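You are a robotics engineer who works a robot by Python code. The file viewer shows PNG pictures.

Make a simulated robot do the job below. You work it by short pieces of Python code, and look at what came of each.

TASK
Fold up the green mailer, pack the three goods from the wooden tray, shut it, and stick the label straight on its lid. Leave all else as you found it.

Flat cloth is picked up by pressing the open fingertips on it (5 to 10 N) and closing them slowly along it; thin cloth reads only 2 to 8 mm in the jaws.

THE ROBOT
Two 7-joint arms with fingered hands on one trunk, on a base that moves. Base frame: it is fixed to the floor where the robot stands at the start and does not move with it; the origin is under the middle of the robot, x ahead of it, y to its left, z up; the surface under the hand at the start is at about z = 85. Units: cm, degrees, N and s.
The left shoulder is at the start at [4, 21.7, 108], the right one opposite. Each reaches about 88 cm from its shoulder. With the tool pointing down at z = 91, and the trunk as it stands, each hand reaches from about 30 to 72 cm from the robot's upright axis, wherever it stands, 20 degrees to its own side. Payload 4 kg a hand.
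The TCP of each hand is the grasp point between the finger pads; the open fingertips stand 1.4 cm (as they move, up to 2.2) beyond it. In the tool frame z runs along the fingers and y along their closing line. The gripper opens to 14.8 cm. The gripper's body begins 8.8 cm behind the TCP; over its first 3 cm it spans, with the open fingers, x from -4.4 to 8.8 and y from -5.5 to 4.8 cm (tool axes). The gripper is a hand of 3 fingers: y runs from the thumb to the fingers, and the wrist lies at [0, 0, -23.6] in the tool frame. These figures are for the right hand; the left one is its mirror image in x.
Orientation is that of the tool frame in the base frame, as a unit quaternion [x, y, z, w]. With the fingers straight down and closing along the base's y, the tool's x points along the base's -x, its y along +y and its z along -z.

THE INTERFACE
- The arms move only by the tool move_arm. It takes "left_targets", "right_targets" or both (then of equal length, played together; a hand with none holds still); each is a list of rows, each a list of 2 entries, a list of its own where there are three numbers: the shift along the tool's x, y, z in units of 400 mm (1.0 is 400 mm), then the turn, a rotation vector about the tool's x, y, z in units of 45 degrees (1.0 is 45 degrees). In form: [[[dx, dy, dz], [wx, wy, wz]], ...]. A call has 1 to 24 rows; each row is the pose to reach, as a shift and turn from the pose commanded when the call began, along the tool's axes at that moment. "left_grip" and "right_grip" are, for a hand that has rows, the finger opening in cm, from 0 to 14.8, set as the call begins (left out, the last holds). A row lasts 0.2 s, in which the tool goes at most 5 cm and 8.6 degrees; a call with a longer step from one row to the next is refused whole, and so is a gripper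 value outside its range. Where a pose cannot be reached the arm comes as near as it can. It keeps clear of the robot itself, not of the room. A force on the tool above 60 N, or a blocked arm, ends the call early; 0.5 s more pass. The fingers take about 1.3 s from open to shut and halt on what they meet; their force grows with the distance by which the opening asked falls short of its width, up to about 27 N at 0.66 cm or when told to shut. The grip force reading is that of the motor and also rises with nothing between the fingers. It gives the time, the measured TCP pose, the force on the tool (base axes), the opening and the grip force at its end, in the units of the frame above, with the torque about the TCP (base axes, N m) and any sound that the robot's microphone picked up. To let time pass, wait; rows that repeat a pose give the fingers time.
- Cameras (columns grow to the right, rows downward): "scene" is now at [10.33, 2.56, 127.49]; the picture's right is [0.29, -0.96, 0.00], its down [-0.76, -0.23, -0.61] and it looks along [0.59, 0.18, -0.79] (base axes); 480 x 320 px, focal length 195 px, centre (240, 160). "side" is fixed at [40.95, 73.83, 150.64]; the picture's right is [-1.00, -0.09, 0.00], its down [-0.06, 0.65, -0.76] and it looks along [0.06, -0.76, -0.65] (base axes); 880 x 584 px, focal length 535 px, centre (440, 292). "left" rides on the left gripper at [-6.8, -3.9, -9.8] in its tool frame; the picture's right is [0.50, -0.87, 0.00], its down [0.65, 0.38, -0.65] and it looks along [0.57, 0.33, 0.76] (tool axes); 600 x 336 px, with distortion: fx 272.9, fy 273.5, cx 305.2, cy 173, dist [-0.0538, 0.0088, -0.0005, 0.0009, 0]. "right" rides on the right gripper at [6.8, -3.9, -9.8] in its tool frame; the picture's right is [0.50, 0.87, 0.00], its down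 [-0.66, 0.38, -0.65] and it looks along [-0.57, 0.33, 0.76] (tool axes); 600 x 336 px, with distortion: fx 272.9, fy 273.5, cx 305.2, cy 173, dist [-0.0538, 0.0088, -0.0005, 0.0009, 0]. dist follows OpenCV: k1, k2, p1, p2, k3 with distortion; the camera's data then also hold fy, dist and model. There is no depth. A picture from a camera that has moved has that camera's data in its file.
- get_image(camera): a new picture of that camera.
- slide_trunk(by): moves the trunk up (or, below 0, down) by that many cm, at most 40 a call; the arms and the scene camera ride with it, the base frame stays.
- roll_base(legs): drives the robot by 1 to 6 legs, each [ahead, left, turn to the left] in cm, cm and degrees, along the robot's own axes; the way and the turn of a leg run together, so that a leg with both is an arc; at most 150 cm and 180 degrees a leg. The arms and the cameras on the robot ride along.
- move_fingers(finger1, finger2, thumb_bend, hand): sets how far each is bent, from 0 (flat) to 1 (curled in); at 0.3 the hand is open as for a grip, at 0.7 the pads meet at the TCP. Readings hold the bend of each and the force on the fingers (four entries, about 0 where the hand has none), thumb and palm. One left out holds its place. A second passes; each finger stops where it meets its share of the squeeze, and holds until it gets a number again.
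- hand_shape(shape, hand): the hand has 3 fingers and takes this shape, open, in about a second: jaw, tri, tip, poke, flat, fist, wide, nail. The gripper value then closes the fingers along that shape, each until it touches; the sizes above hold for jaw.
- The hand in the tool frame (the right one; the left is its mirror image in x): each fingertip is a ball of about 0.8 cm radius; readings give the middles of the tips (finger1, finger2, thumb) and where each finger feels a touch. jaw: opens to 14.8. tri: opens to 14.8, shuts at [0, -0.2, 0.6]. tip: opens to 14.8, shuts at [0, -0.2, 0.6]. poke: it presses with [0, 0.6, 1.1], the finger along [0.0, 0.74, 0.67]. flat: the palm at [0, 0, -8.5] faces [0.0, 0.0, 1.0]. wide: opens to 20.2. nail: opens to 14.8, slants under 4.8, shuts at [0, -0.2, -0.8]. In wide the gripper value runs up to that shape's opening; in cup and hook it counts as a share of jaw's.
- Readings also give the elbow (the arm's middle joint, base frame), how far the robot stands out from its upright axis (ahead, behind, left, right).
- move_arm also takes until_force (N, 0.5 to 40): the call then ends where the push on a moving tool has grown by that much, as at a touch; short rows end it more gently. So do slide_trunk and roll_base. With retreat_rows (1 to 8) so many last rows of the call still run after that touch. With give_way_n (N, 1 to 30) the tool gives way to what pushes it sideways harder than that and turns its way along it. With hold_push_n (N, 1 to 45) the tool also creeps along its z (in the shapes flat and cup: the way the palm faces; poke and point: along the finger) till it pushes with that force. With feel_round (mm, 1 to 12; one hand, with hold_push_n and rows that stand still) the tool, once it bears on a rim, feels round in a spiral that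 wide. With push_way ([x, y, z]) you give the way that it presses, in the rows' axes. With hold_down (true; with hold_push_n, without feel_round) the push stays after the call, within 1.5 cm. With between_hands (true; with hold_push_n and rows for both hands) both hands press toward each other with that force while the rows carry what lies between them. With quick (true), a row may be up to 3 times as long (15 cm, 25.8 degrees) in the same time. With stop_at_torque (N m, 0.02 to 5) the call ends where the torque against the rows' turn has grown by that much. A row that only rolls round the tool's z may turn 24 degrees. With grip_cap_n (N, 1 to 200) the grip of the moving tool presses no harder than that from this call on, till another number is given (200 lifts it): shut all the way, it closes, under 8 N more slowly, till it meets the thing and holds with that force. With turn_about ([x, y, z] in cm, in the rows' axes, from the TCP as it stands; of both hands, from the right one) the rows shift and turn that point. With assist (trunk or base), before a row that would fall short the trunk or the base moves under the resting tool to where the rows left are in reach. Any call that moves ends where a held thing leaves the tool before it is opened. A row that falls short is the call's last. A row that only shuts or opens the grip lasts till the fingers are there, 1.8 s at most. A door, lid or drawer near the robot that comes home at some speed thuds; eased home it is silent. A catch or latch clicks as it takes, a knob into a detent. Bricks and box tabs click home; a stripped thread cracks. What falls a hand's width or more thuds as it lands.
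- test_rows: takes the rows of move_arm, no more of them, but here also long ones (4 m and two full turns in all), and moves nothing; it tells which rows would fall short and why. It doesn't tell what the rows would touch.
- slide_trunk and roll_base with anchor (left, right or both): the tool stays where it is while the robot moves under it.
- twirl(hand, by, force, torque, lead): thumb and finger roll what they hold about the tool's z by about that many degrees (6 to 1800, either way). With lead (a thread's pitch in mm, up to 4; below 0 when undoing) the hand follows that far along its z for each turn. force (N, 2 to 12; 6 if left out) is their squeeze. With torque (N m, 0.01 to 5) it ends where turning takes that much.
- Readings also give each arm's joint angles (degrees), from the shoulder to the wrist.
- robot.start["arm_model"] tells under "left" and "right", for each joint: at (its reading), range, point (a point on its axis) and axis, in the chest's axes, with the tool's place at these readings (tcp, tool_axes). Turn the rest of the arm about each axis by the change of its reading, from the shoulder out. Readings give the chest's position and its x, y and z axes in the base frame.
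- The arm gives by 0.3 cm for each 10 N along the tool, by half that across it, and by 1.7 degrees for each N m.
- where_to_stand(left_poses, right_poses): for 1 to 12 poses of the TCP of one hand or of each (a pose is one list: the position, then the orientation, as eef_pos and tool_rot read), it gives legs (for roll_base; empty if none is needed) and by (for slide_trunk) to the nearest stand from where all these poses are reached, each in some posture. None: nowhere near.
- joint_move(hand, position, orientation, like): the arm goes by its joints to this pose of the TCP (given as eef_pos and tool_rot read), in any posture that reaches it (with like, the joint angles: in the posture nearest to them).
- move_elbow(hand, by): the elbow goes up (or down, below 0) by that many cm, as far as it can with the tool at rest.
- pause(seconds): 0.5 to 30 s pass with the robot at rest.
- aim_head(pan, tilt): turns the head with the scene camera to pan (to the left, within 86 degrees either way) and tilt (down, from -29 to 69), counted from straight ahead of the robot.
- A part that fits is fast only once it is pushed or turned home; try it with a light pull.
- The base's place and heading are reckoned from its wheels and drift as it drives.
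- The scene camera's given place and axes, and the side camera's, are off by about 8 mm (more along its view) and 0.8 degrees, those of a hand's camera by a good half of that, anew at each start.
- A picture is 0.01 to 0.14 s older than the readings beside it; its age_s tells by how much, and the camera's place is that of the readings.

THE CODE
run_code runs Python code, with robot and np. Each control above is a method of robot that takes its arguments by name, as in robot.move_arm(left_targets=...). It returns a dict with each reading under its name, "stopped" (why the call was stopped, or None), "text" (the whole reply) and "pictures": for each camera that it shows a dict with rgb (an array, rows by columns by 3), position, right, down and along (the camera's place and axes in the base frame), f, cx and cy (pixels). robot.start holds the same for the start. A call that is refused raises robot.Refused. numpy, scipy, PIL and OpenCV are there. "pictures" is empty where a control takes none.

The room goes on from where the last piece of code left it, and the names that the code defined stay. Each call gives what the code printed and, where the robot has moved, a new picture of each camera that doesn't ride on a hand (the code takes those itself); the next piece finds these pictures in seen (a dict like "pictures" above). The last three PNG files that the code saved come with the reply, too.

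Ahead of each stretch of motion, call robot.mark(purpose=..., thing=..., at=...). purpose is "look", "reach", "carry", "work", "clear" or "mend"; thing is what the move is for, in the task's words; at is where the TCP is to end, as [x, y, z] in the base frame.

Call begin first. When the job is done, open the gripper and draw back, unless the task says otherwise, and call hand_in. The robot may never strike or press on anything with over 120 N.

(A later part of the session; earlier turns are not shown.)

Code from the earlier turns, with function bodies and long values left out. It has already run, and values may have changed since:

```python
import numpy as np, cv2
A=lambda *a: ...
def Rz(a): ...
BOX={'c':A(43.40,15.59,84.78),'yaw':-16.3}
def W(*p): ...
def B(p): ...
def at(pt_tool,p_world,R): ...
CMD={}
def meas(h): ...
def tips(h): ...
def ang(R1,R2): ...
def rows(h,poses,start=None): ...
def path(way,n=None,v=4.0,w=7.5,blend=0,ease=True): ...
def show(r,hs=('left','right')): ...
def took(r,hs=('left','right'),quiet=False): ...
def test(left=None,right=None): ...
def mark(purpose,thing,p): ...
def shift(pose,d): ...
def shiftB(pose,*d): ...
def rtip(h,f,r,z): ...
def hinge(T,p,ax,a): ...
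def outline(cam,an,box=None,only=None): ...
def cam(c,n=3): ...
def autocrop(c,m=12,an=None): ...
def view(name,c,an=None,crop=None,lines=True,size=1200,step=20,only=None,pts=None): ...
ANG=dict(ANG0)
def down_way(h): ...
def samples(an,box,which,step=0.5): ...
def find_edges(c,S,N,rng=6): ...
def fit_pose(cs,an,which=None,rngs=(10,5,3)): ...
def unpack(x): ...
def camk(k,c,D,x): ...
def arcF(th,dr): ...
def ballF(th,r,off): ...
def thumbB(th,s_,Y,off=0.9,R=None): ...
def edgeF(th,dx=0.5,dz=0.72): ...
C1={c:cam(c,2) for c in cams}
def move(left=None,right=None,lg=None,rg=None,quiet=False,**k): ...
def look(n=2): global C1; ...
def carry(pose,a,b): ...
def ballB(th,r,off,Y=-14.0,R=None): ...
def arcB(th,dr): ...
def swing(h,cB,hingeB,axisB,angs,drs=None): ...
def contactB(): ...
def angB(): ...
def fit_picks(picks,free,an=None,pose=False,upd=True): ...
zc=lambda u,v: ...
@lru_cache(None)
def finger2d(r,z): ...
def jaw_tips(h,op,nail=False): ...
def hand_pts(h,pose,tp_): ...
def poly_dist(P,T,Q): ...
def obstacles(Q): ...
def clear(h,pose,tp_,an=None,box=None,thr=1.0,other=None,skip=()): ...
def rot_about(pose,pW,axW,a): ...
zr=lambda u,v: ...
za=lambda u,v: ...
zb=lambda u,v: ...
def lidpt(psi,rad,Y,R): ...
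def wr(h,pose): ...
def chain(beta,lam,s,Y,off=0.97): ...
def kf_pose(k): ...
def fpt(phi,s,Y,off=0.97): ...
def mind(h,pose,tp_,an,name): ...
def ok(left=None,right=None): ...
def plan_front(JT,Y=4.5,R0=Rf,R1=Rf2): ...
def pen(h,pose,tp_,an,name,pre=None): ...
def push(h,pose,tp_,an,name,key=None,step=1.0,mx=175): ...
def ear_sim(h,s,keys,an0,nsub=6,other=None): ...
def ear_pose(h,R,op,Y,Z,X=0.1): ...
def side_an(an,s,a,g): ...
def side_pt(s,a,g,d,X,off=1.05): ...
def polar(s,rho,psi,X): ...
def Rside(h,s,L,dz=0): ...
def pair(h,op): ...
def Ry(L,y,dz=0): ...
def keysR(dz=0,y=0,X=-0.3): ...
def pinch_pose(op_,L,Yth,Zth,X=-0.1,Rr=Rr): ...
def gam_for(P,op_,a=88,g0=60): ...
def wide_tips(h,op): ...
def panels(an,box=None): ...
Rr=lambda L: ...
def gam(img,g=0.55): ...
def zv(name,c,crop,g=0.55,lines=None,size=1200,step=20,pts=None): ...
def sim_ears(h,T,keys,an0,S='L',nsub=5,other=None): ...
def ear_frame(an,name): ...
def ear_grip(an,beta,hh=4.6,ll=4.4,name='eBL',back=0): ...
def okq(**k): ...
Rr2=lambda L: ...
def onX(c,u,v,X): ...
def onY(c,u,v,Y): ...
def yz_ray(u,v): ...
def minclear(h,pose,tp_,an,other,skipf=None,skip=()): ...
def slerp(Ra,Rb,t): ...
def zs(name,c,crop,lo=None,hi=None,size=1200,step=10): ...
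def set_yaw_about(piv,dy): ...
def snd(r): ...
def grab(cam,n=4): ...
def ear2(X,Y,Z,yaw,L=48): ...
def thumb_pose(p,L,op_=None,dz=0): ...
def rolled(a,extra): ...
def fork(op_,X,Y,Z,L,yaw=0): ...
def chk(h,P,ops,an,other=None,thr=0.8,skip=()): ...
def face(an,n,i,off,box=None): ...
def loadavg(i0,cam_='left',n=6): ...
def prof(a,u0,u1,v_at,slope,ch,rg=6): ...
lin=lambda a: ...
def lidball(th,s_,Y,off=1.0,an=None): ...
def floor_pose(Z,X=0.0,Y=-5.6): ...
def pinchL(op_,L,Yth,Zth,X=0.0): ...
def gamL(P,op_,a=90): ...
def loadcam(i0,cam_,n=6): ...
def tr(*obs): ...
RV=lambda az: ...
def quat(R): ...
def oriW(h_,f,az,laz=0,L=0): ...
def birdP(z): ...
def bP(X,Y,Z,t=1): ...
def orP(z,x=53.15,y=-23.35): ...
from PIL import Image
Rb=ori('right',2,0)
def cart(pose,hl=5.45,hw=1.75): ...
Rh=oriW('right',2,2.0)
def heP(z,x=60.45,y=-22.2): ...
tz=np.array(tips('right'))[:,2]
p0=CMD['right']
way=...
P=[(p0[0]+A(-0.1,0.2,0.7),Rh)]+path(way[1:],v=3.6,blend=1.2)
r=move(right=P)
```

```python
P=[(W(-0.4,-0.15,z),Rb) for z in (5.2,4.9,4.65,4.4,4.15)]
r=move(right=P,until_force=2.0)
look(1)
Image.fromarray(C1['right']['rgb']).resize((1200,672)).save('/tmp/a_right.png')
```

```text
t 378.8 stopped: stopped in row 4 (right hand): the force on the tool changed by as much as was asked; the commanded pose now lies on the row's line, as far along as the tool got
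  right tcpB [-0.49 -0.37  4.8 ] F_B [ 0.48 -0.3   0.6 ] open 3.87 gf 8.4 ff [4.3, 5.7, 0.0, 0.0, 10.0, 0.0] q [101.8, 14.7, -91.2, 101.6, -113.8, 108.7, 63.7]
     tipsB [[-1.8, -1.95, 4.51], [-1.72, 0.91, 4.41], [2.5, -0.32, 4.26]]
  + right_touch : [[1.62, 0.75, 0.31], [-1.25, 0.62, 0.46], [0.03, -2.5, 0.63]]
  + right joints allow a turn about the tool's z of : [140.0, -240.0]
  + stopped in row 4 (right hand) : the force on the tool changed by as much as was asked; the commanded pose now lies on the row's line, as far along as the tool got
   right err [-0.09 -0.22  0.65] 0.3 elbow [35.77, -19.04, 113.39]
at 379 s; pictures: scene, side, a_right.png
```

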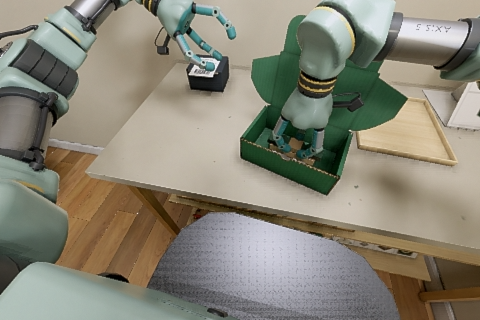

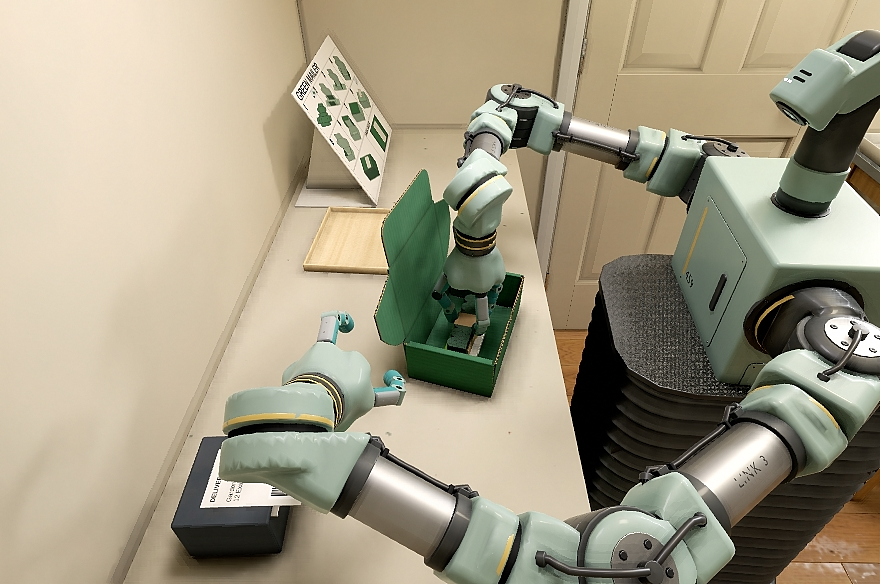

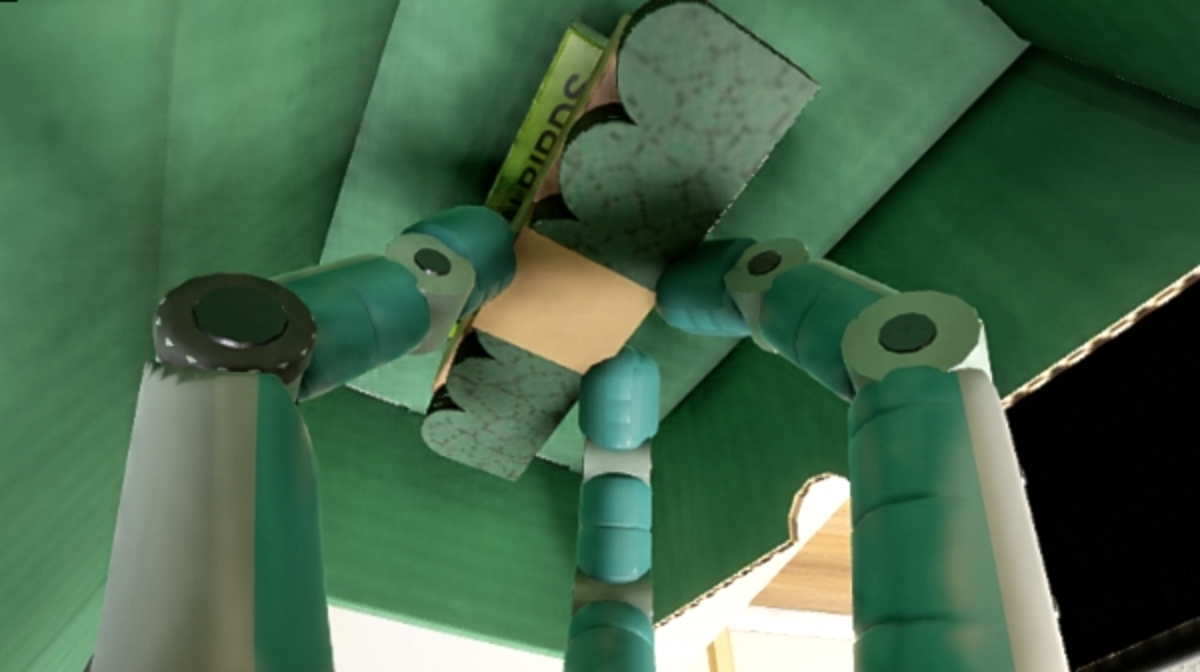

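```python
look(3)
PN=panels(ANG)
for k in ('lid','tuck','dL','dR'):
    print(k,[np.shape(x) for x in PN[k]])
    print(np.array([B(p) for p in PN[k][0]]).round(2).tolist())
zv('/tmp/a_side.png',C1['side'],(340,150,580,420),0.6,lines=outline(C1['side'],ANG))
zv('/tmp/a_left.png',C1['left'],(0,0,600,336),0.7,lines=outline(C1['left'],ANG),step=50)
zv('/tmp/a_scene.png',C1['scene'],(230,0,430,200),0.7,lines=outline(C1['scene'],ANG))
```

```text
lid [(4, 3), (4, 4)]
[[7.2, 9.85, 7.51], [9.56, 9.85, 20.29], [9.56, -9.85, 20.29], [7.2, -9.85, 7.51]]
tuck [(8, 3), (4, 4)]
[[9.56, 9.35, 20.29], [10.16, 9.35, 24.8], [10.34, 8.75, 26.19], [10.42, 7.35, 26.79], [10.42, -7.35, 26.79], [10.34, -8.75, 26.19], [10.16, -9.35, 24.8], [9.56, -9.35, 20.29]]
dL [(7, 3), (4, 4)]
[[7.22, 9.85, 7.66], [7.3, 11.5, 8.26], [7.48, 13.3, 9.44], [7.77, 15.0, 11.22], [8.12, 16.27, 13.29], [8.92, 16.27, 17.62], [9.5, 9.85, 19.95]]
dR [(7, 3), (4, 4)]
[[7.22, -9.85, 7.66], [7.25, -11.5, 8.26], [7.38, -13.3, 9.46], [7.63, -14.99, 11.24], [7.95, -16.26, 13.32], [8.75, -16.26, 17.65], [9.5, -9.85, 19.95]]
at 379 s; pictures: a_side.png, a_left.png, a_scene.png
```

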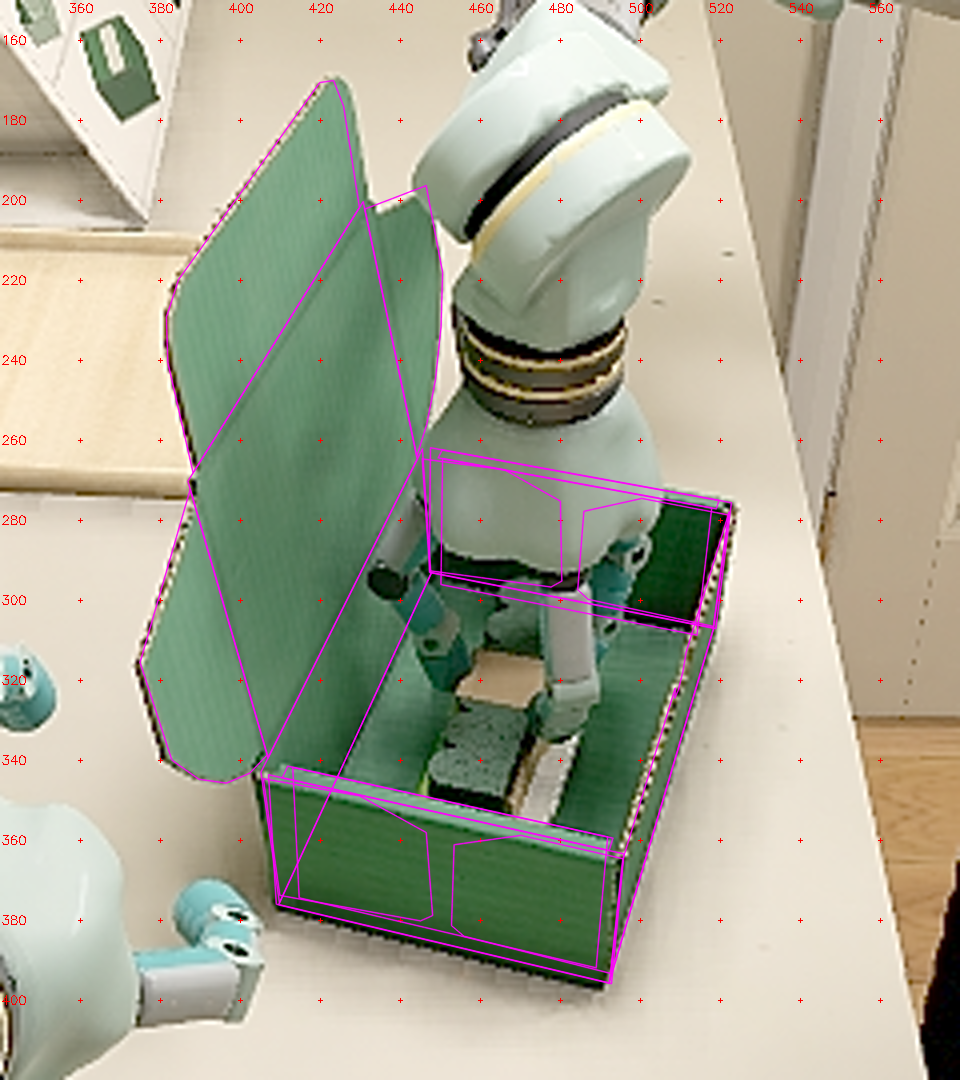

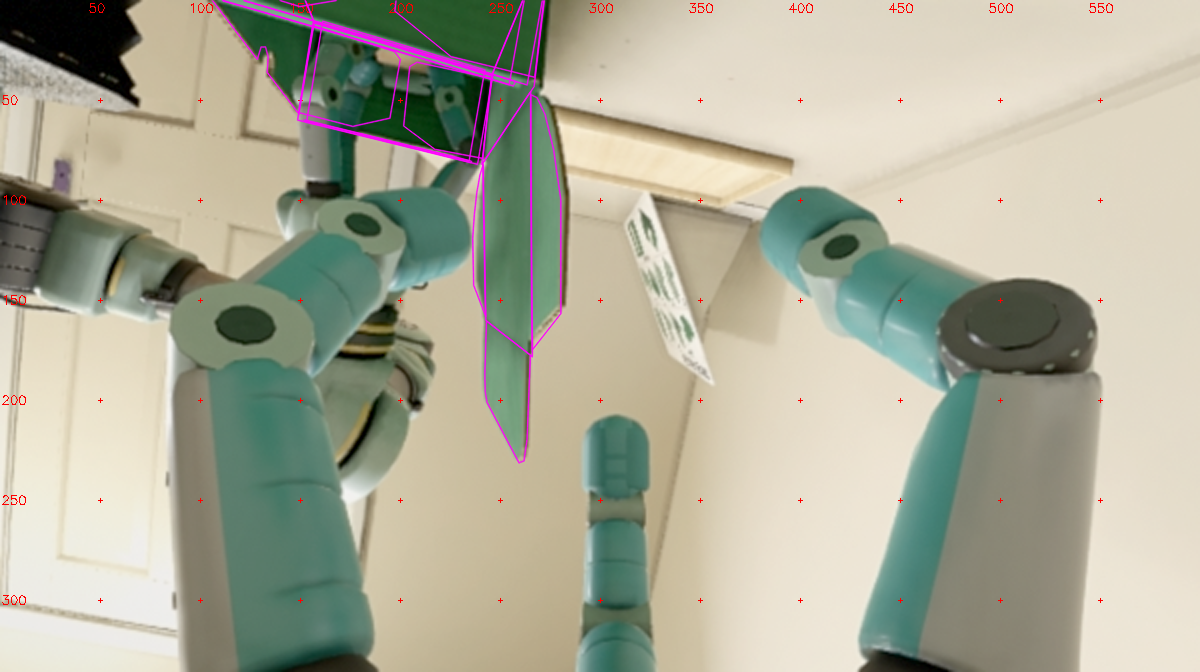

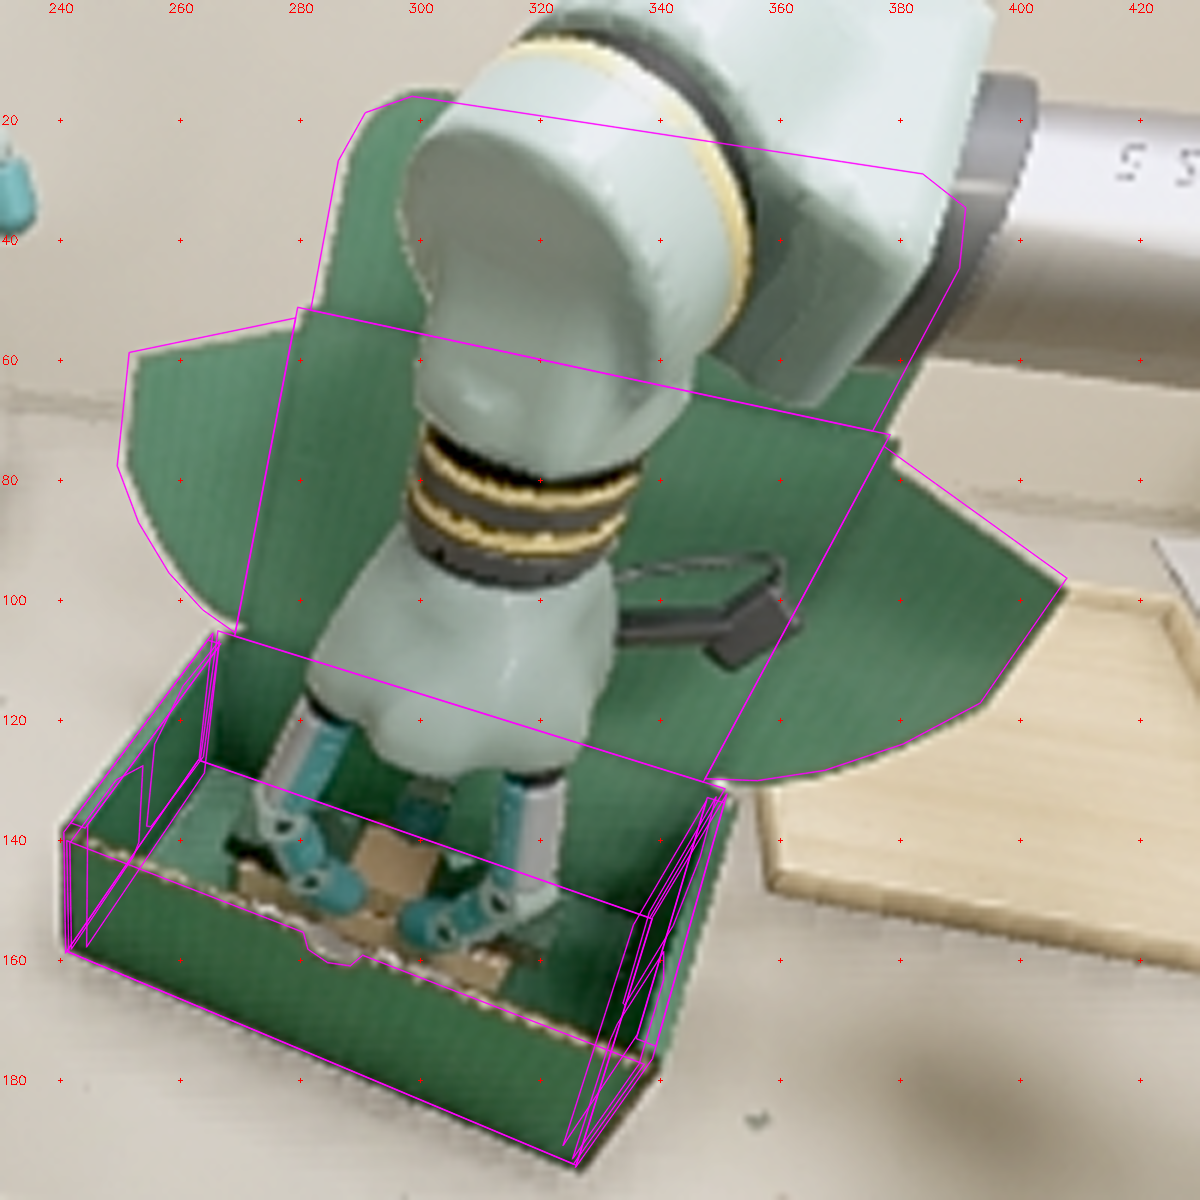

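```python
def Bv(v): return Rz(BOX['yaw']).T@np.asarray(v,float)
def Wv(v): return Rz(BOX['yaw'])@np.asarray(v,float)
print(Rz(90).round(1), W(1,0,0)-W(0,0,0), Wv([1,0,0]))
HX,HZ=7.2,7.5
def LF(th):
    t=np.radians(th); return A(HX,0,HZ),A(-np.cos(t),0,np.sin(t)),A(-np.sin(t),0,-np.cos(t))
def lidp(th,s,d,Y):
    H,es,ed=LF(th); return H+s*es+d*ed+A(0,Y,0)
def angs(th,dl=None,dr=None,tk=None):
    a=dict(ANG); a['lid']=180-th-a['Bk']
    if dl is not None: a['dL']=dl; a['dR']=dl if dr is None else dr
    if tk is not None: a['tuck']=tk
    return a
def frame(aB,thumbB):
    z=-Wv(aB); z/=np.linalg.norm(z); y=-Wv(thumbB); y=y-z*(y@z); y/=np.linalg.norm(y); return np.c_[np.cross(y,z),y,z]
def tuckpose(th,phi,l=5.6,Y=6.3,lean=55,back=0,lag=0,dz=0):
    C=lidp(th,13,0,Y); _,et,nt=LF(th-phi); _,et2,nt2=LF(th-phi+lag)
    a=np.cos(np.radians(lean))*et2+np.sin(np.radians(lean))*A(0,1,0)
    R=frame(a,-nt2); p=W(*(C+l*et+back*a+A(0,0,dz)))
    return at(A(0,-0.2,0.8),p,R)
TH=180-ANG['Bk']-ANG['lid']; print('TH',TH)
q=tuckpose(TH,3); print(type(q),len(q))
```

```text
[[ 0. -1.  0.]
 [ 1.  0.  0.]
 [ 0.  0.  1.]] [ 0.98 -0.21  0.  ] [ 0.98 -0.21  0.  ]
TH 100.5
<class 'tuple'> 2
at 379 s; pictures: none, as the robot has not moved
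```

```python
SG={'left':1,'right':-1}
def frameE(h,aB,eB):
    e=Wv(eB); e/=np.linalg.norm(e); a=Wv(aB); a=a-e*(a@e); a/=np.linalg.norm(a); z=-a; x=e*SG[h]
    return np.c_[x,np.cross(z,x),z]
def ball(h,f,op): return A(*wide_tips(h,op)[f])+A(0,0,0.27)
def flappose(h,th,psi,s=9.2,op=7.8,de=20,out=0,dd=7.3,beta=45,dp=None,anom=None,dep=6.42):
    sg=SG[h]; H,es,ed=LF(th); ps=np.radians(psi)
    if psi<=90-de:
        u=9.85+dep*np.cos(ps)+0.85*np.cos(np.radians(de)); d=dep*np.sin(ps)-0.85*np.sin(np.radians(de))
    else:
        l=dep-0.85*np.radians(psi-(90-de)) if dp is None else dp
        u=9.85+l*np.cos(ps)+0.92*np.sin(ps); d=l*np.sin(ps)-0.92*np.cos(ps)
    p=lidp(th,s,d,sg*(u+out))
    Lg=(op/2+0.8)*3**0.5; rr=np.sqrt(max(Lg**2-dd**2,0)); b=np.radians(beta)
    e=-ed*dd+es*rr*np.sin(b)-A(0,sg,0)*rr*np.cos(b)
    if anom is None: anom=A(0,sg*0.82,0.57)
    R=frameE(h,anom,e)
    return at(ball(h,0,op),W(*p),R)
print(wide_tips('right',7.8),wide_tips('left',7.8))
for h in ('left','right'):
  for (th,psi,dd,be) in [(100.5,2,7.3,70),(99,45,7.3,58),(96,95,7.3,45),(70,95,6.95,0),(40,95,6.95,-45)]:
    p=flappose(h,th,psi,dd=dd,beta=be)
    T=[B(p[0]+p[1]@ball(h,f,7.8)).round(1) for f in range(3)]
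    print(h,th,psi,'a',Bv(-p[1][:,2]).round(2),'wr',round(wr(h,p),1),T,clear(h,p,wide_tips(h,7.8),angs(th,psi,None,42),thr=0.6))
```

```text
[array([4.07, 2.35, 0.6 ]), array([-4.07,  2.35,  0.6 ]), array([-0. , -4.7,  0.6])] [array([-4.07,  2.35,  0.6 ]), array([4.07, 2.35, 0.6 ]), array([-0. , -4.7,  0.6])]
left 100.5 2 a [-0.02  0.82  0.57] wr 63.9 [array([ 8.9, 17.1, 16.5]), array([16.7, 15.8, 18.5]), array([14.9, 20.3, 12. ])] f0_tip/dL 0.1 f0_dist/dL 0.4
left 99 45 a [0.06 0.81 0.59] wr 60.6 [array([ 4.4, 15.2, 17.3]), array([12.1, 13.3, 19.1]), array([10.6, 18. , 12.7])] f0_tip/dL 0.1 f0_dist/dL 0.4
left 96 95 a [0.12 0.79 0.61] wr 58.0 [array([ 2.1, 10.2, 17.3]), array([ 9.6,  7.7, 19.1]), array([ 8.4, 12.7, 12.8])] f0_tip/dL 0.2 f1_tip/lid 0.2 f1_dist/lid 0.4 f0_dist/dL 0.5 f1_dist/tuck 0.6
left 70 95 a [0.22 0.71 0.67] wr 55.6 [array([-1.7, 10.2, 14.1]), array([ 4.8,  6. , 16.4]), array([ 5.5, 11.5, 10.4])] f1_tip/lid -0.0 f0_tip/dL 0.1 f1_dist/lid 0.3 f0_dist/dL 0.5
left 40 95 a [0.05 0.8  0.6 ] wr 50.1 [array([-3.8, 10.2,  8.7]), array([ 3. ,  7.2, 12.1]), array([ 3.5, 12.1,  5.6])] f1_tip/lid -0.0 f0_tip/dL 0.1 f0_tip/sL 0.3 f0_tip/iL 0.4 f0_tip/oL 0.4 f1_dist/lid 0.5 f0_dist/dL 0.5 f2_tip/oL 0.6
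right 100.5 2 a [-0.02 -0.82  0.57] wr 50.2 [array([  8.9, -17.1,  16.5]), array([ 16.7, -15.8,  18.5]), array([ 14.9, -20.3,  12. ])] f0_tip/dR 0.1 f0_dist/dR 0.4
right 99 45 a [ 0.06 -0.81  0.59] wr 47.4 [array([  4.4, -15.2,  17.3]), array([ 12.1, -13.3,  19.1]), array([ 10.6, -18. ,  12.7])] f0_tip/dR 0.1 f0_dist/dR 0.4
right 96 95 a [ 0.12 -0.79  0.61] wr 46.5 [array([  2.1, -10.2,  17.3]), array([ 9.6, -7.7, 19.1]), array([  8.4, -12.7,  12.8])] f0_tip/dR 0.2 f1_tip/lid 0.2 f1_dist/lid 0.4 f0_dist/dR 0.5 f1_dist/tuck 0.6
right 70 95 a [ 0.22 -0.71  0.67] wr 44.9 [array([ -1.7, -10.2,  14.1]), array([ 4.8, -6. , 16.4]), array([  5.5, -11.5,  10.4])] f1_tip/lid -0.0 f0_tip/dR 0.1 f1_dist/lid 0.3 f0_dist/dR 0.5
right 40 95 a [ 0.05 -0.8   0.6 ] wr 38.0 [array([ -3.8, -10.2,   8.7]), array([ 3. , -7.2, 12.1]), array([  3.5, -12.1,   5.6])] f1_tip/lid -0.0 f0_tip/dR 0.1 f0_tip/sR 0.3 f0_tip/oR 0.4 f0_tip/iR 0.4 f1_dist/lid 0.5 f0_dist/dR 0.5 f2_tip/oR 0.6
at 379 s; pictures: none, as the robot has not moved
```

```python
RS=flappose('right',100.5,2,out=2.6,beta=90,anom=A(-0.16,-0.8,0.57))
print(B(RS[0]))
p0=CMD['right']
pre=[(p0[0]+A(0,0,0.05),Rb),(p0[0]+A(0,0,0.1),Rb),(p0[0]+A(0,0,0.3),Rb)]
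wayR=[pre[-1],(W(-1.2,-0.6,9.3),Rb),(W(-1.6,-5,11.8),slerp(Rb,RS[1],0.12)),(W(-1.2,-16,14),slerp(Rb,RS[1],0.5)),(W(3.5,-23.5,16),slerp(Rb,RS[1],0.8)),(W(10.5,-23,16.3),RS[1]),RS]
PRE=tuckpose(TH,3,back=3.0)
pl=CMD['left']
wayL=[pl,(W(9.5,17,26.5),slerp(pl[1],PRE[1],0.6)),PRE]
PR=path(wayR,v=4.0,blend=1.2); n=len(PR)
PL=path(wayL,n=n,blend=3)
print(n,ok(left=[PL[0]]+PL,right=[pre[-1]]+PR))
chk('right',PR,[6.6]*3+[7.8]*(n-3),ANG,thr=1.5)
chk('left',PL,[4]*n,ANG,thr=1.5)
P=[tuckpose(TH,3)]+[tuckpose(TH,ph) for ph in np.linspace(3,108,16)[1:]]
print(robot.test_rows(left_targets=rows('left',[PL[4],PRE]+P))['text'])
for ph,p in zip(np.linspace(3,108,16),P):
    print(round(ph),B(p[0]).round(1),round(wr('left',p),1),clear('left',p,wide_tips('left',0.2),angs(TH,None,None,ph),thr=1.0))
```

```text
[ 13.23 -21.76  16.32]
16 OK
0 [-0.8 -0.5  7.2] 6.6 wr 46.6 
1 [-1.3 -2.1 10.1] 6.6 wr 45.8 
2 [-1.6 -4.8 11.6] 6.6 wr 44.2 
3 [-1.5 -7.  12.2] 7.8 wr 42.9 
4 [-1.4 -9.2 12.6] 7.8 wr 41.7 
5 [ -1.4 -11.3  13.1] 7.8 wr 40.7 
6 [ -1.3 -13.5  13.5] 7.8 wr 39.9 
7 [ -1.2 -15.6  13.9] 7.8 wr 39.2 
8 [ -0.2 -17.6  14.4] 7.8 wr 39.4 
9 [  0.9 -19.4  14.9] 7.8 wr 40.0 
10 [  2.1 -21.3  15.4] 7.8 wr 40.7 
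11 [  3.3 -23.1  15.9] 7.8 wr 41.4 
12 [  5.6 -23.3  16.1] 7.8 wr 42.6 
13 [  8.2 -23.2  16.2] 7.8 wr 43.9 
14 [ 11.3 -22.6  16.3] 7.8 wr 45.6 
15 [ 13.2 -21.8  16.3] 7.8 wr 47.2 
0 [ 8.  24.4 18.1] 4 wr 58.8 
1 [ 8.2 23.6 19.1] 4 wr 59.1 
2 [ 8.4 22.7 20.1] 4 wr 59.3 
3 [ 8.6 21.8 21.1] 4 wr 59.6 
4 [ 8.7 20.9 22.1] 4 wr 59.9 
5 [ 8.9 20.1 23. ] 4 wr 60.3 
6 [ 9.1 19.2 24. ] 4 wr 60.6 
7 [ 9.2 18.3 25. ] 4 wr 61.0 
8 [ 9.4 17.3 25.7] 4 wr 61.3 
9 [ 9.6 16.2 26.4] 4 wr 61.6 
10 [ 9.7 15.1 26.8] 4 wr 61.8 
11 [ 9.9 13.9 27.1] 4 wr 61.9 
12 [10.  12.6 27.4] 4 wr 62.1 
13 [10.2 11.4 27.6] 4 wr 62.2 
14 [10.3 10.1 27.9] 4 wr 62.4 f0_tip/tuck 1.5
15 [10.4  9.4 28. ] 4 wr 62.6 f0_tip/tuck 1.0 f0_dist/tuck 1.5
left hand would fall short: row 10, 11, 12, 13, 14, 15, 16, 17, 18 (row 10: the arm would meet the other arm; short by 0.5 cm and 6.0 degrees; another posture of the arm reaches the last pose; with assist the robot looks for a place from which the rows are in reach)
left fingertips at the last pose, as now bent (base frame): [[50.6, 15.9, 102.6], [43.2, 12.7, 101.7], [46.0, 14.5, 109.1]]
3 [10.2  7.  26.3] 61.2 f0_tip/tuck -0.3 f1_tip/tuck -0.3 f2_tip/tuck -0.3 f0_dist/tuck -0.1 f1_dist/tuck -0.1 f2_dist/tuck 0.1 f0_mid/tuck 0.7
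10 [ 9.4  7.  26.3] 59.1 f1_tip/tuck -0.3 f0_tip/tuck -0.3 f2_tip/tuck -0.3 f0_dist/tuck -0.1 f1_dist/tuck -0.1 f2_dist/tuck 0.1 f0_mid/tuck 0.7
17 [ 8.7  7.  26.3] 56.8 f0_tip/tuck -0.3 f1_tip/tuck -0.3 f2_tip/tuck -0.3 f0_dist/tuck -0.1 f1_dist/tuck -0.1 f2_dist/tuck 0.1 f0_mid/tuck 0.7
24 [ 8.   7.  26.1] 54.5 f0_tip/tuck -0.3 f1_tip/tuck -0.3 f2_tip/tuck -0.3 f0_dist/tuck -0.1 f1_dist/tuck -0.1 f2_dist/tuck 0.1 f0_mid/tuck 0.7
31 [ 7.3  7.  25.9] 52.2 f1_tip/tuck -0.3 f0_tip/tuck -0.3 f2_tip/tuck -0.3 f0_dist/tuck -0.1 f1_dist/tuck -0.1 f2_dist/tuck 0.1 f0_mid/tuck 0.7
38 [ 6.6  7.  25.6] 49.9 f0_tip/tuck -0.3 f1_tip/tuck -0.3 f2_tip/tuck -0.3 f0_dist/tuck -0.1 f1_dist/tuck -0.1 f2_dist/tuck 0.1 f0_mid/tuck 0.7
45 [ 6.   7.  25.2] 47.7 f0_tip/tuck -0.3 f1_tip/tuck -0.3 f2_tip/tuck -0.3 f0_dist/tuck -0.1 f1_dist/tuck -0.1 f2_dist/tuck 0.1 f0_mid/tuck 0.7
52 [ 5.4  7.  24.7] 45.6 f0_tip/tuck -0.3 f1_tip/tuck -0.3 f2_tip/tuck -0.3 f0_dist/tuck -0.1 f1_dist/tuck -0.1 f2_dist/tuck 0.1 f0_mid/tuck 0.7
59 [ 4.9  7.  24.1] 43.6 f1_tip/tuck -0.3 f0_tip/tuck -0.3 f2_tip/tuck -0.3 f0_dist/tuck -0.1 f1_dist/tuck -0.1 f2_dist/tuck 0.1 f0_mid/tuck 0.7
66 [ 4.5  7.  23.5] 41.8 f1_tip/tuck -0.3 f0_tip/tuck -0.3 f2_tip/tuck -0.3 f0_dist/tuck -0.1 f1_dist/tuck -0.1 f2_dist/tuck 0.1 f0_mid/tuck 0.7
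73 [ 4.1  7.  22.9] 40.2 f0_tip/tuck -0.3 f1_tip/tuck -0.3 f2_tip/tuck -0.3 f0_dist/tuck -0.1 f1_dist/tuck -0.1 f2_dist/tuck 0.1 f0_mid/tuck 0.7
80 [ 3.8  7.  22.2] 39.0 f0_tip/tuck -0.3 f1_tip/tuck -0.3 f2_tip/tuck -0.3 f0_dist/tuck -0.1 f1_dist/tuck -0.1 f2_dist/tuck 0.1 f0_mid/tuck 0.7
87 [ 3.6  7.  21.5] 38.1 f1_tip/tuck -0.3 f0_tip/tuck -0.3 f2_tip/tuck -0.3 f0_dist/tuck -0.1 f1_dist/tuck -0.1 f2_dist/tuck 0.1 f0_mid/tuck 0.7
94 [ 3.5  7.  20.8] 37.6 f1_tip/tuck -0.3 f0_tip/tuck -0.3 f2_tip/tuck -0.3 f0_dist/tuck -0.1 f1_dist/tuck -0.1 f2_dist/tuck 0.1 f0_mid/tuck 0.7
101 [ 3.5  7.  20. ] 37.5 f0_tip/tuck -0.3 f1_tip/tuck -0.3 f2_tip/tuck -0.3 f0_dist/tuck -0.1 f1_dist/tuck -0.1 f2_dist/tuck 0.1 f0_mid/tuck 0.7
108 [ 3.6  7.  19.3] 37.9 f1_tip/tuck -0.3 f0_tip/tuck -0.3 f2_tip/tuck -0.3 f0_dist/tuck -0.1 f1_dist/tuck -0.1 f2_dist/tuck 0.1 f0_mid/tuck 0.7
at 379 s; pictures: scene, side
```

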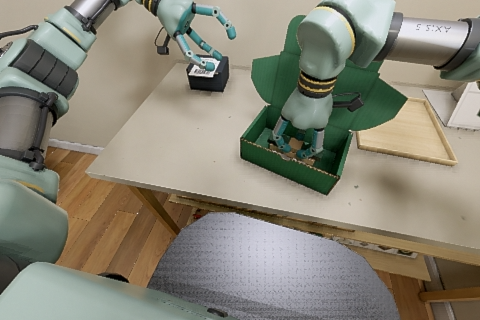

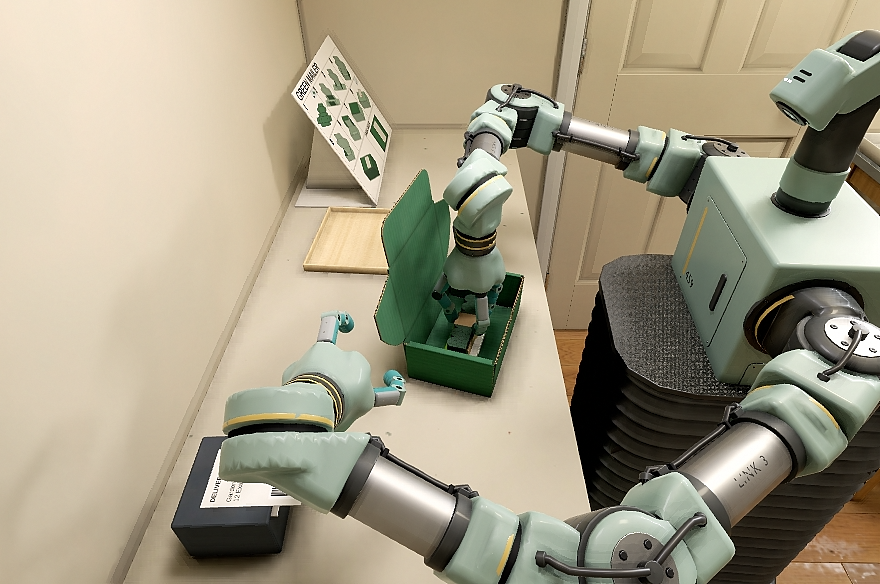

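```python
mark('clear','hedge (third good)',RS[0])
r=move(right=pre[:2],rg=6.2,quiet=True)
mark('reach','tuck flap of the mailer',PRE[0])
r=move(left=[PL[0]]+PL,right=[pre[-1]]+PR,lg=3.5)
look(3)
zv('/tmp/a_side.png',C1['side'],(320,130,600,420),0.6,lines=outline(C1['side'],ANG,only=['lid','tuck','dL','dR']))
zv('/tmp/a_left.png',C1['left'],(0,0,600,336),0.7,lines=outline(C1['left'],ANG,only=['lid','tuck','dL','dR']),step=50)
zv('/tmp/a_right.png',C1['right'],(0,0,600,336),0.7,lines=outline(C1['right'],ANG,only=['lid','tuck','dL','dR']),step=50)
```

```text
t 384.7 stopped: None
  left tcpB [10.48  9.45 28.17] F_B [-0.88 -0.19  0.5 ] open 3.5 gf 0.1 ff [0.1, 0.1, 0.1, 0.0, 0.0, 0.0] q [103.4, 21.3, -70.1, 43.4, -87.2, 125.3, -11.0]
     tipsB [[8.86, 10.23, 26.15], [9.59, 7.73, 29.72], [12.91, 8.99, 27.48]]
  right tcpB [ 12.98 -21.53  16.16] F_B [ 0.37  0.18 -0.4 ] open 6.1 gf 0.1 ff [0.0, 0.0, 0.0, 0.1, 0.0, 0.1] q [78.4, 64.0, -56.1, 100.0, -85.3, 78.3, 106.4]
     tipsB [[9.41, -19.85, 16.44], [15.84, -19.8, 18.11], [13.89, -23.37, 12.86]]
  + left joints allow a turn about the tool's z of : [160.0, -180.0]
  + right joints allow a turn about the tool's z of : [60.0, -270.0]
   left err [0.09 0.04 0.15] 0.4 elbow [34.41, 41.4, 115.1]
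   right err [-0.26  0.24 -0.16] 0.4 elbow [18.72, -43.72, 103.82]
at 385 s; pictures: scene, side, a_side.png, a_left.png, a_right.png
```

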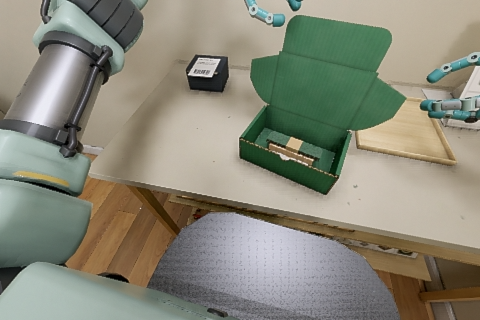

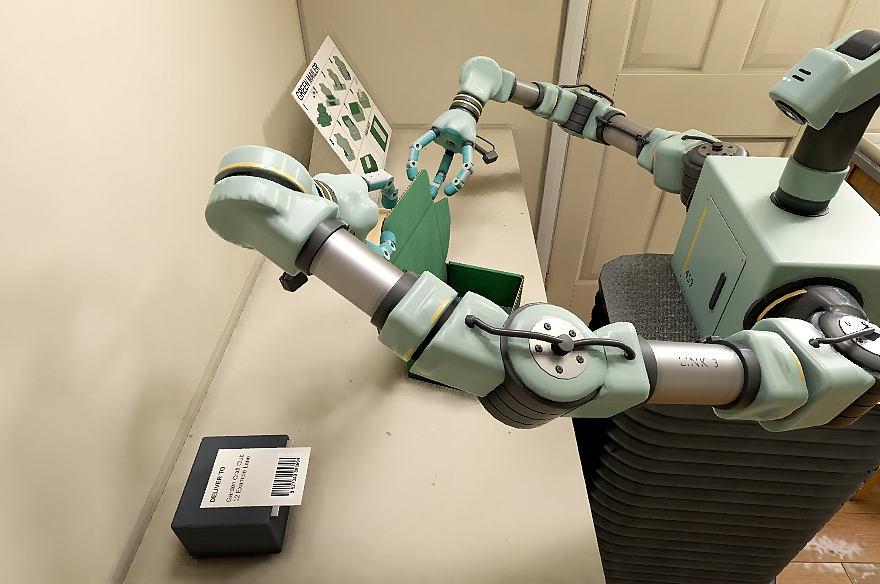

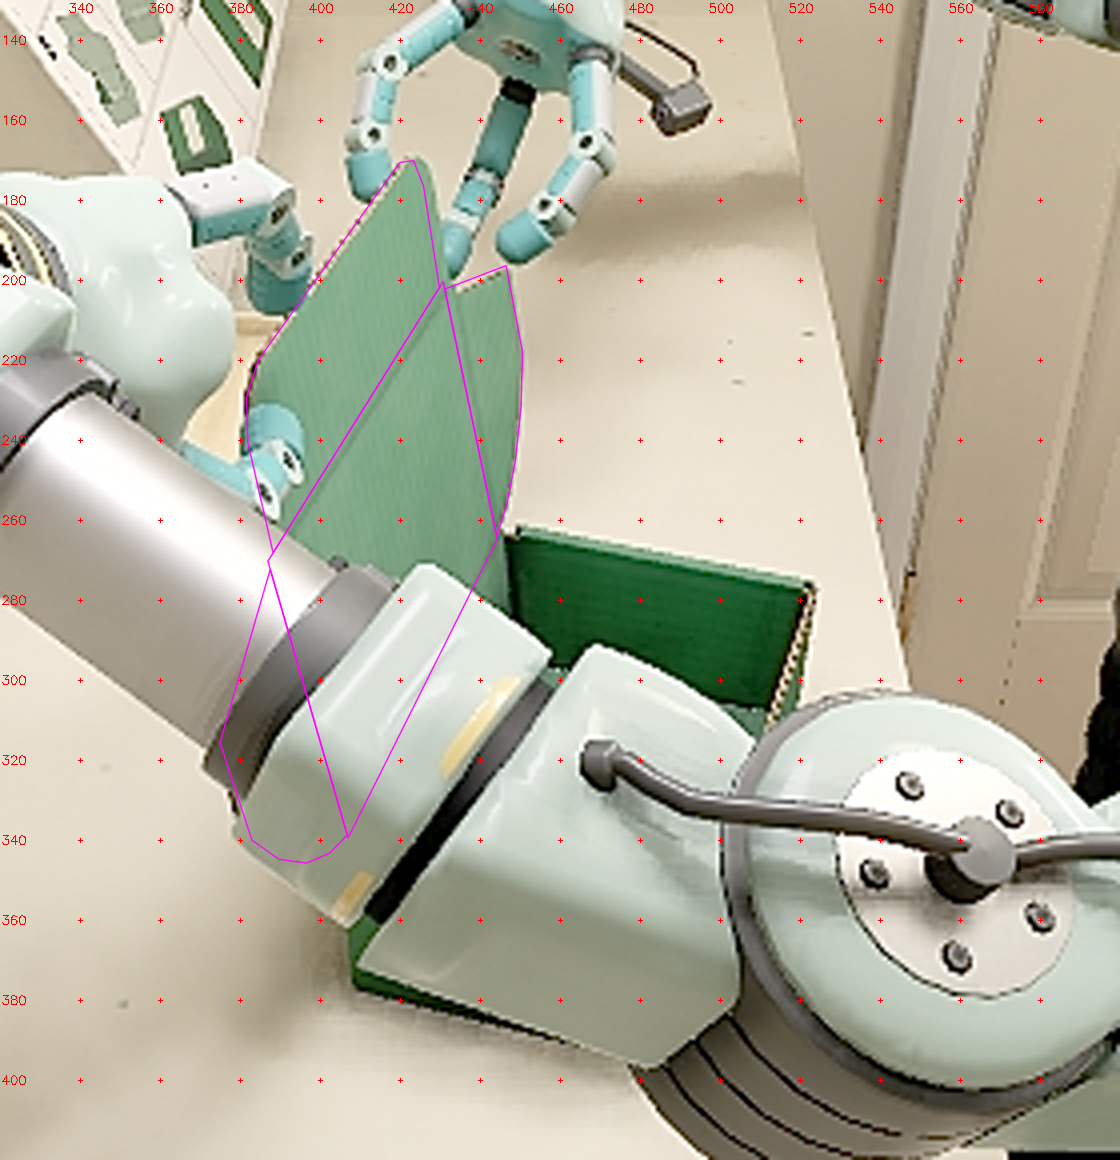

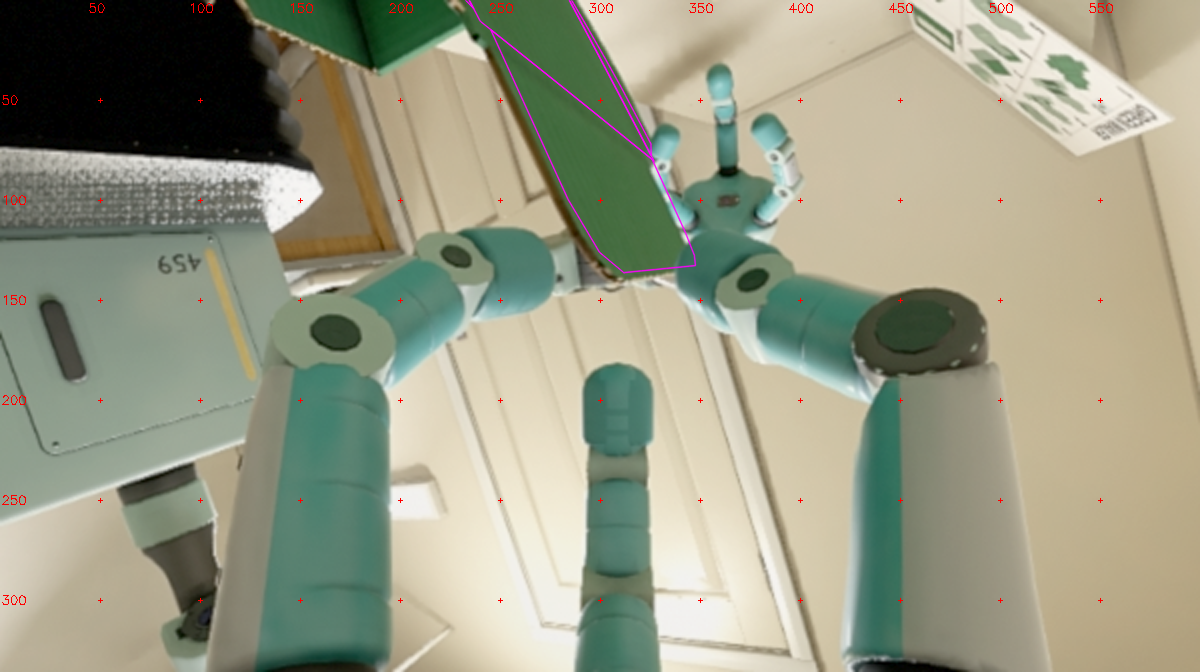

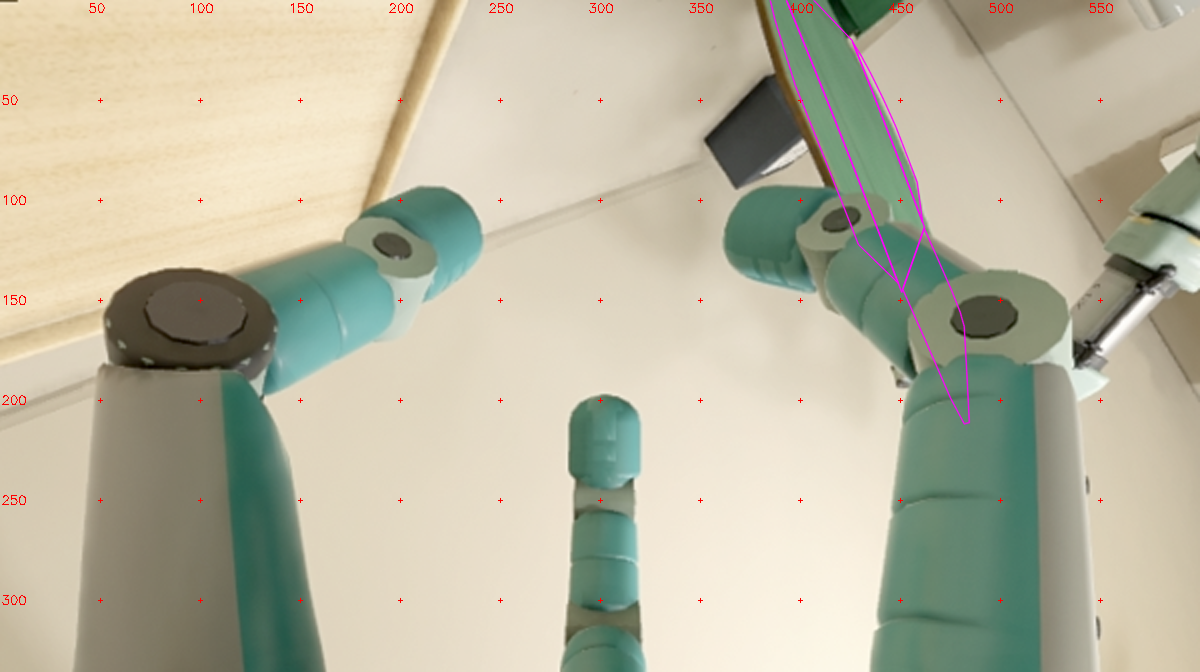

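```python
TH=100.2
P=[tuckpose(TH,3,l=5.45,back=b) for b in (1.8,0.7,0.0)]
r=move(left=P,lg=2.6,quiet=True)
r=move(left=[CMD['left']],lg=0,grip_cap_n=20)
look(2)
zv('/tmp/a_left.png',C1['left'],(0,0,600,336),0.7,lines=outline(C1['left'],ANG,only=['lid','tuck','dL','dR']),step=50)
zv('/tmp/a_scene.png',C1['scene'],(230,0,430,200),0.7,lines=outline(C1['scene'],ANG))
```

```text
t 387.7 stopped: None
  left tcpB [10.05  6.91 26.22] F_B [ 0.47  0.21 -0.2 ] open 0.42 gf 19.9 ff [0.1, 0.1, 0.0, 0.0, 17.8, 0.0] q [99.5, 22.3, -66.6, 52.4, -85.6, 117.4, -2.0]
     tipsB [[9.62, 6.83, 25.54], [9.69, 6.32, 26.44], [10.91, 6.52, 25.9]]
  + left_mean force : [-0.1, 0.11, 0.19]
  + left_touch : [None, None, [-0.09, -0.52, 0.52]]
  + right_mean force : [0.13, -0.06, -0.13]
  + left joints allow a turn about the tool's z of : [160.0, -170.0]
   left err [ 0.01 -0.05  0.04] 0.3 elbow [34.87, 42.01, 112.95]
at 388 s; pictures: scene, side, a_left.png, a_scene.png
```

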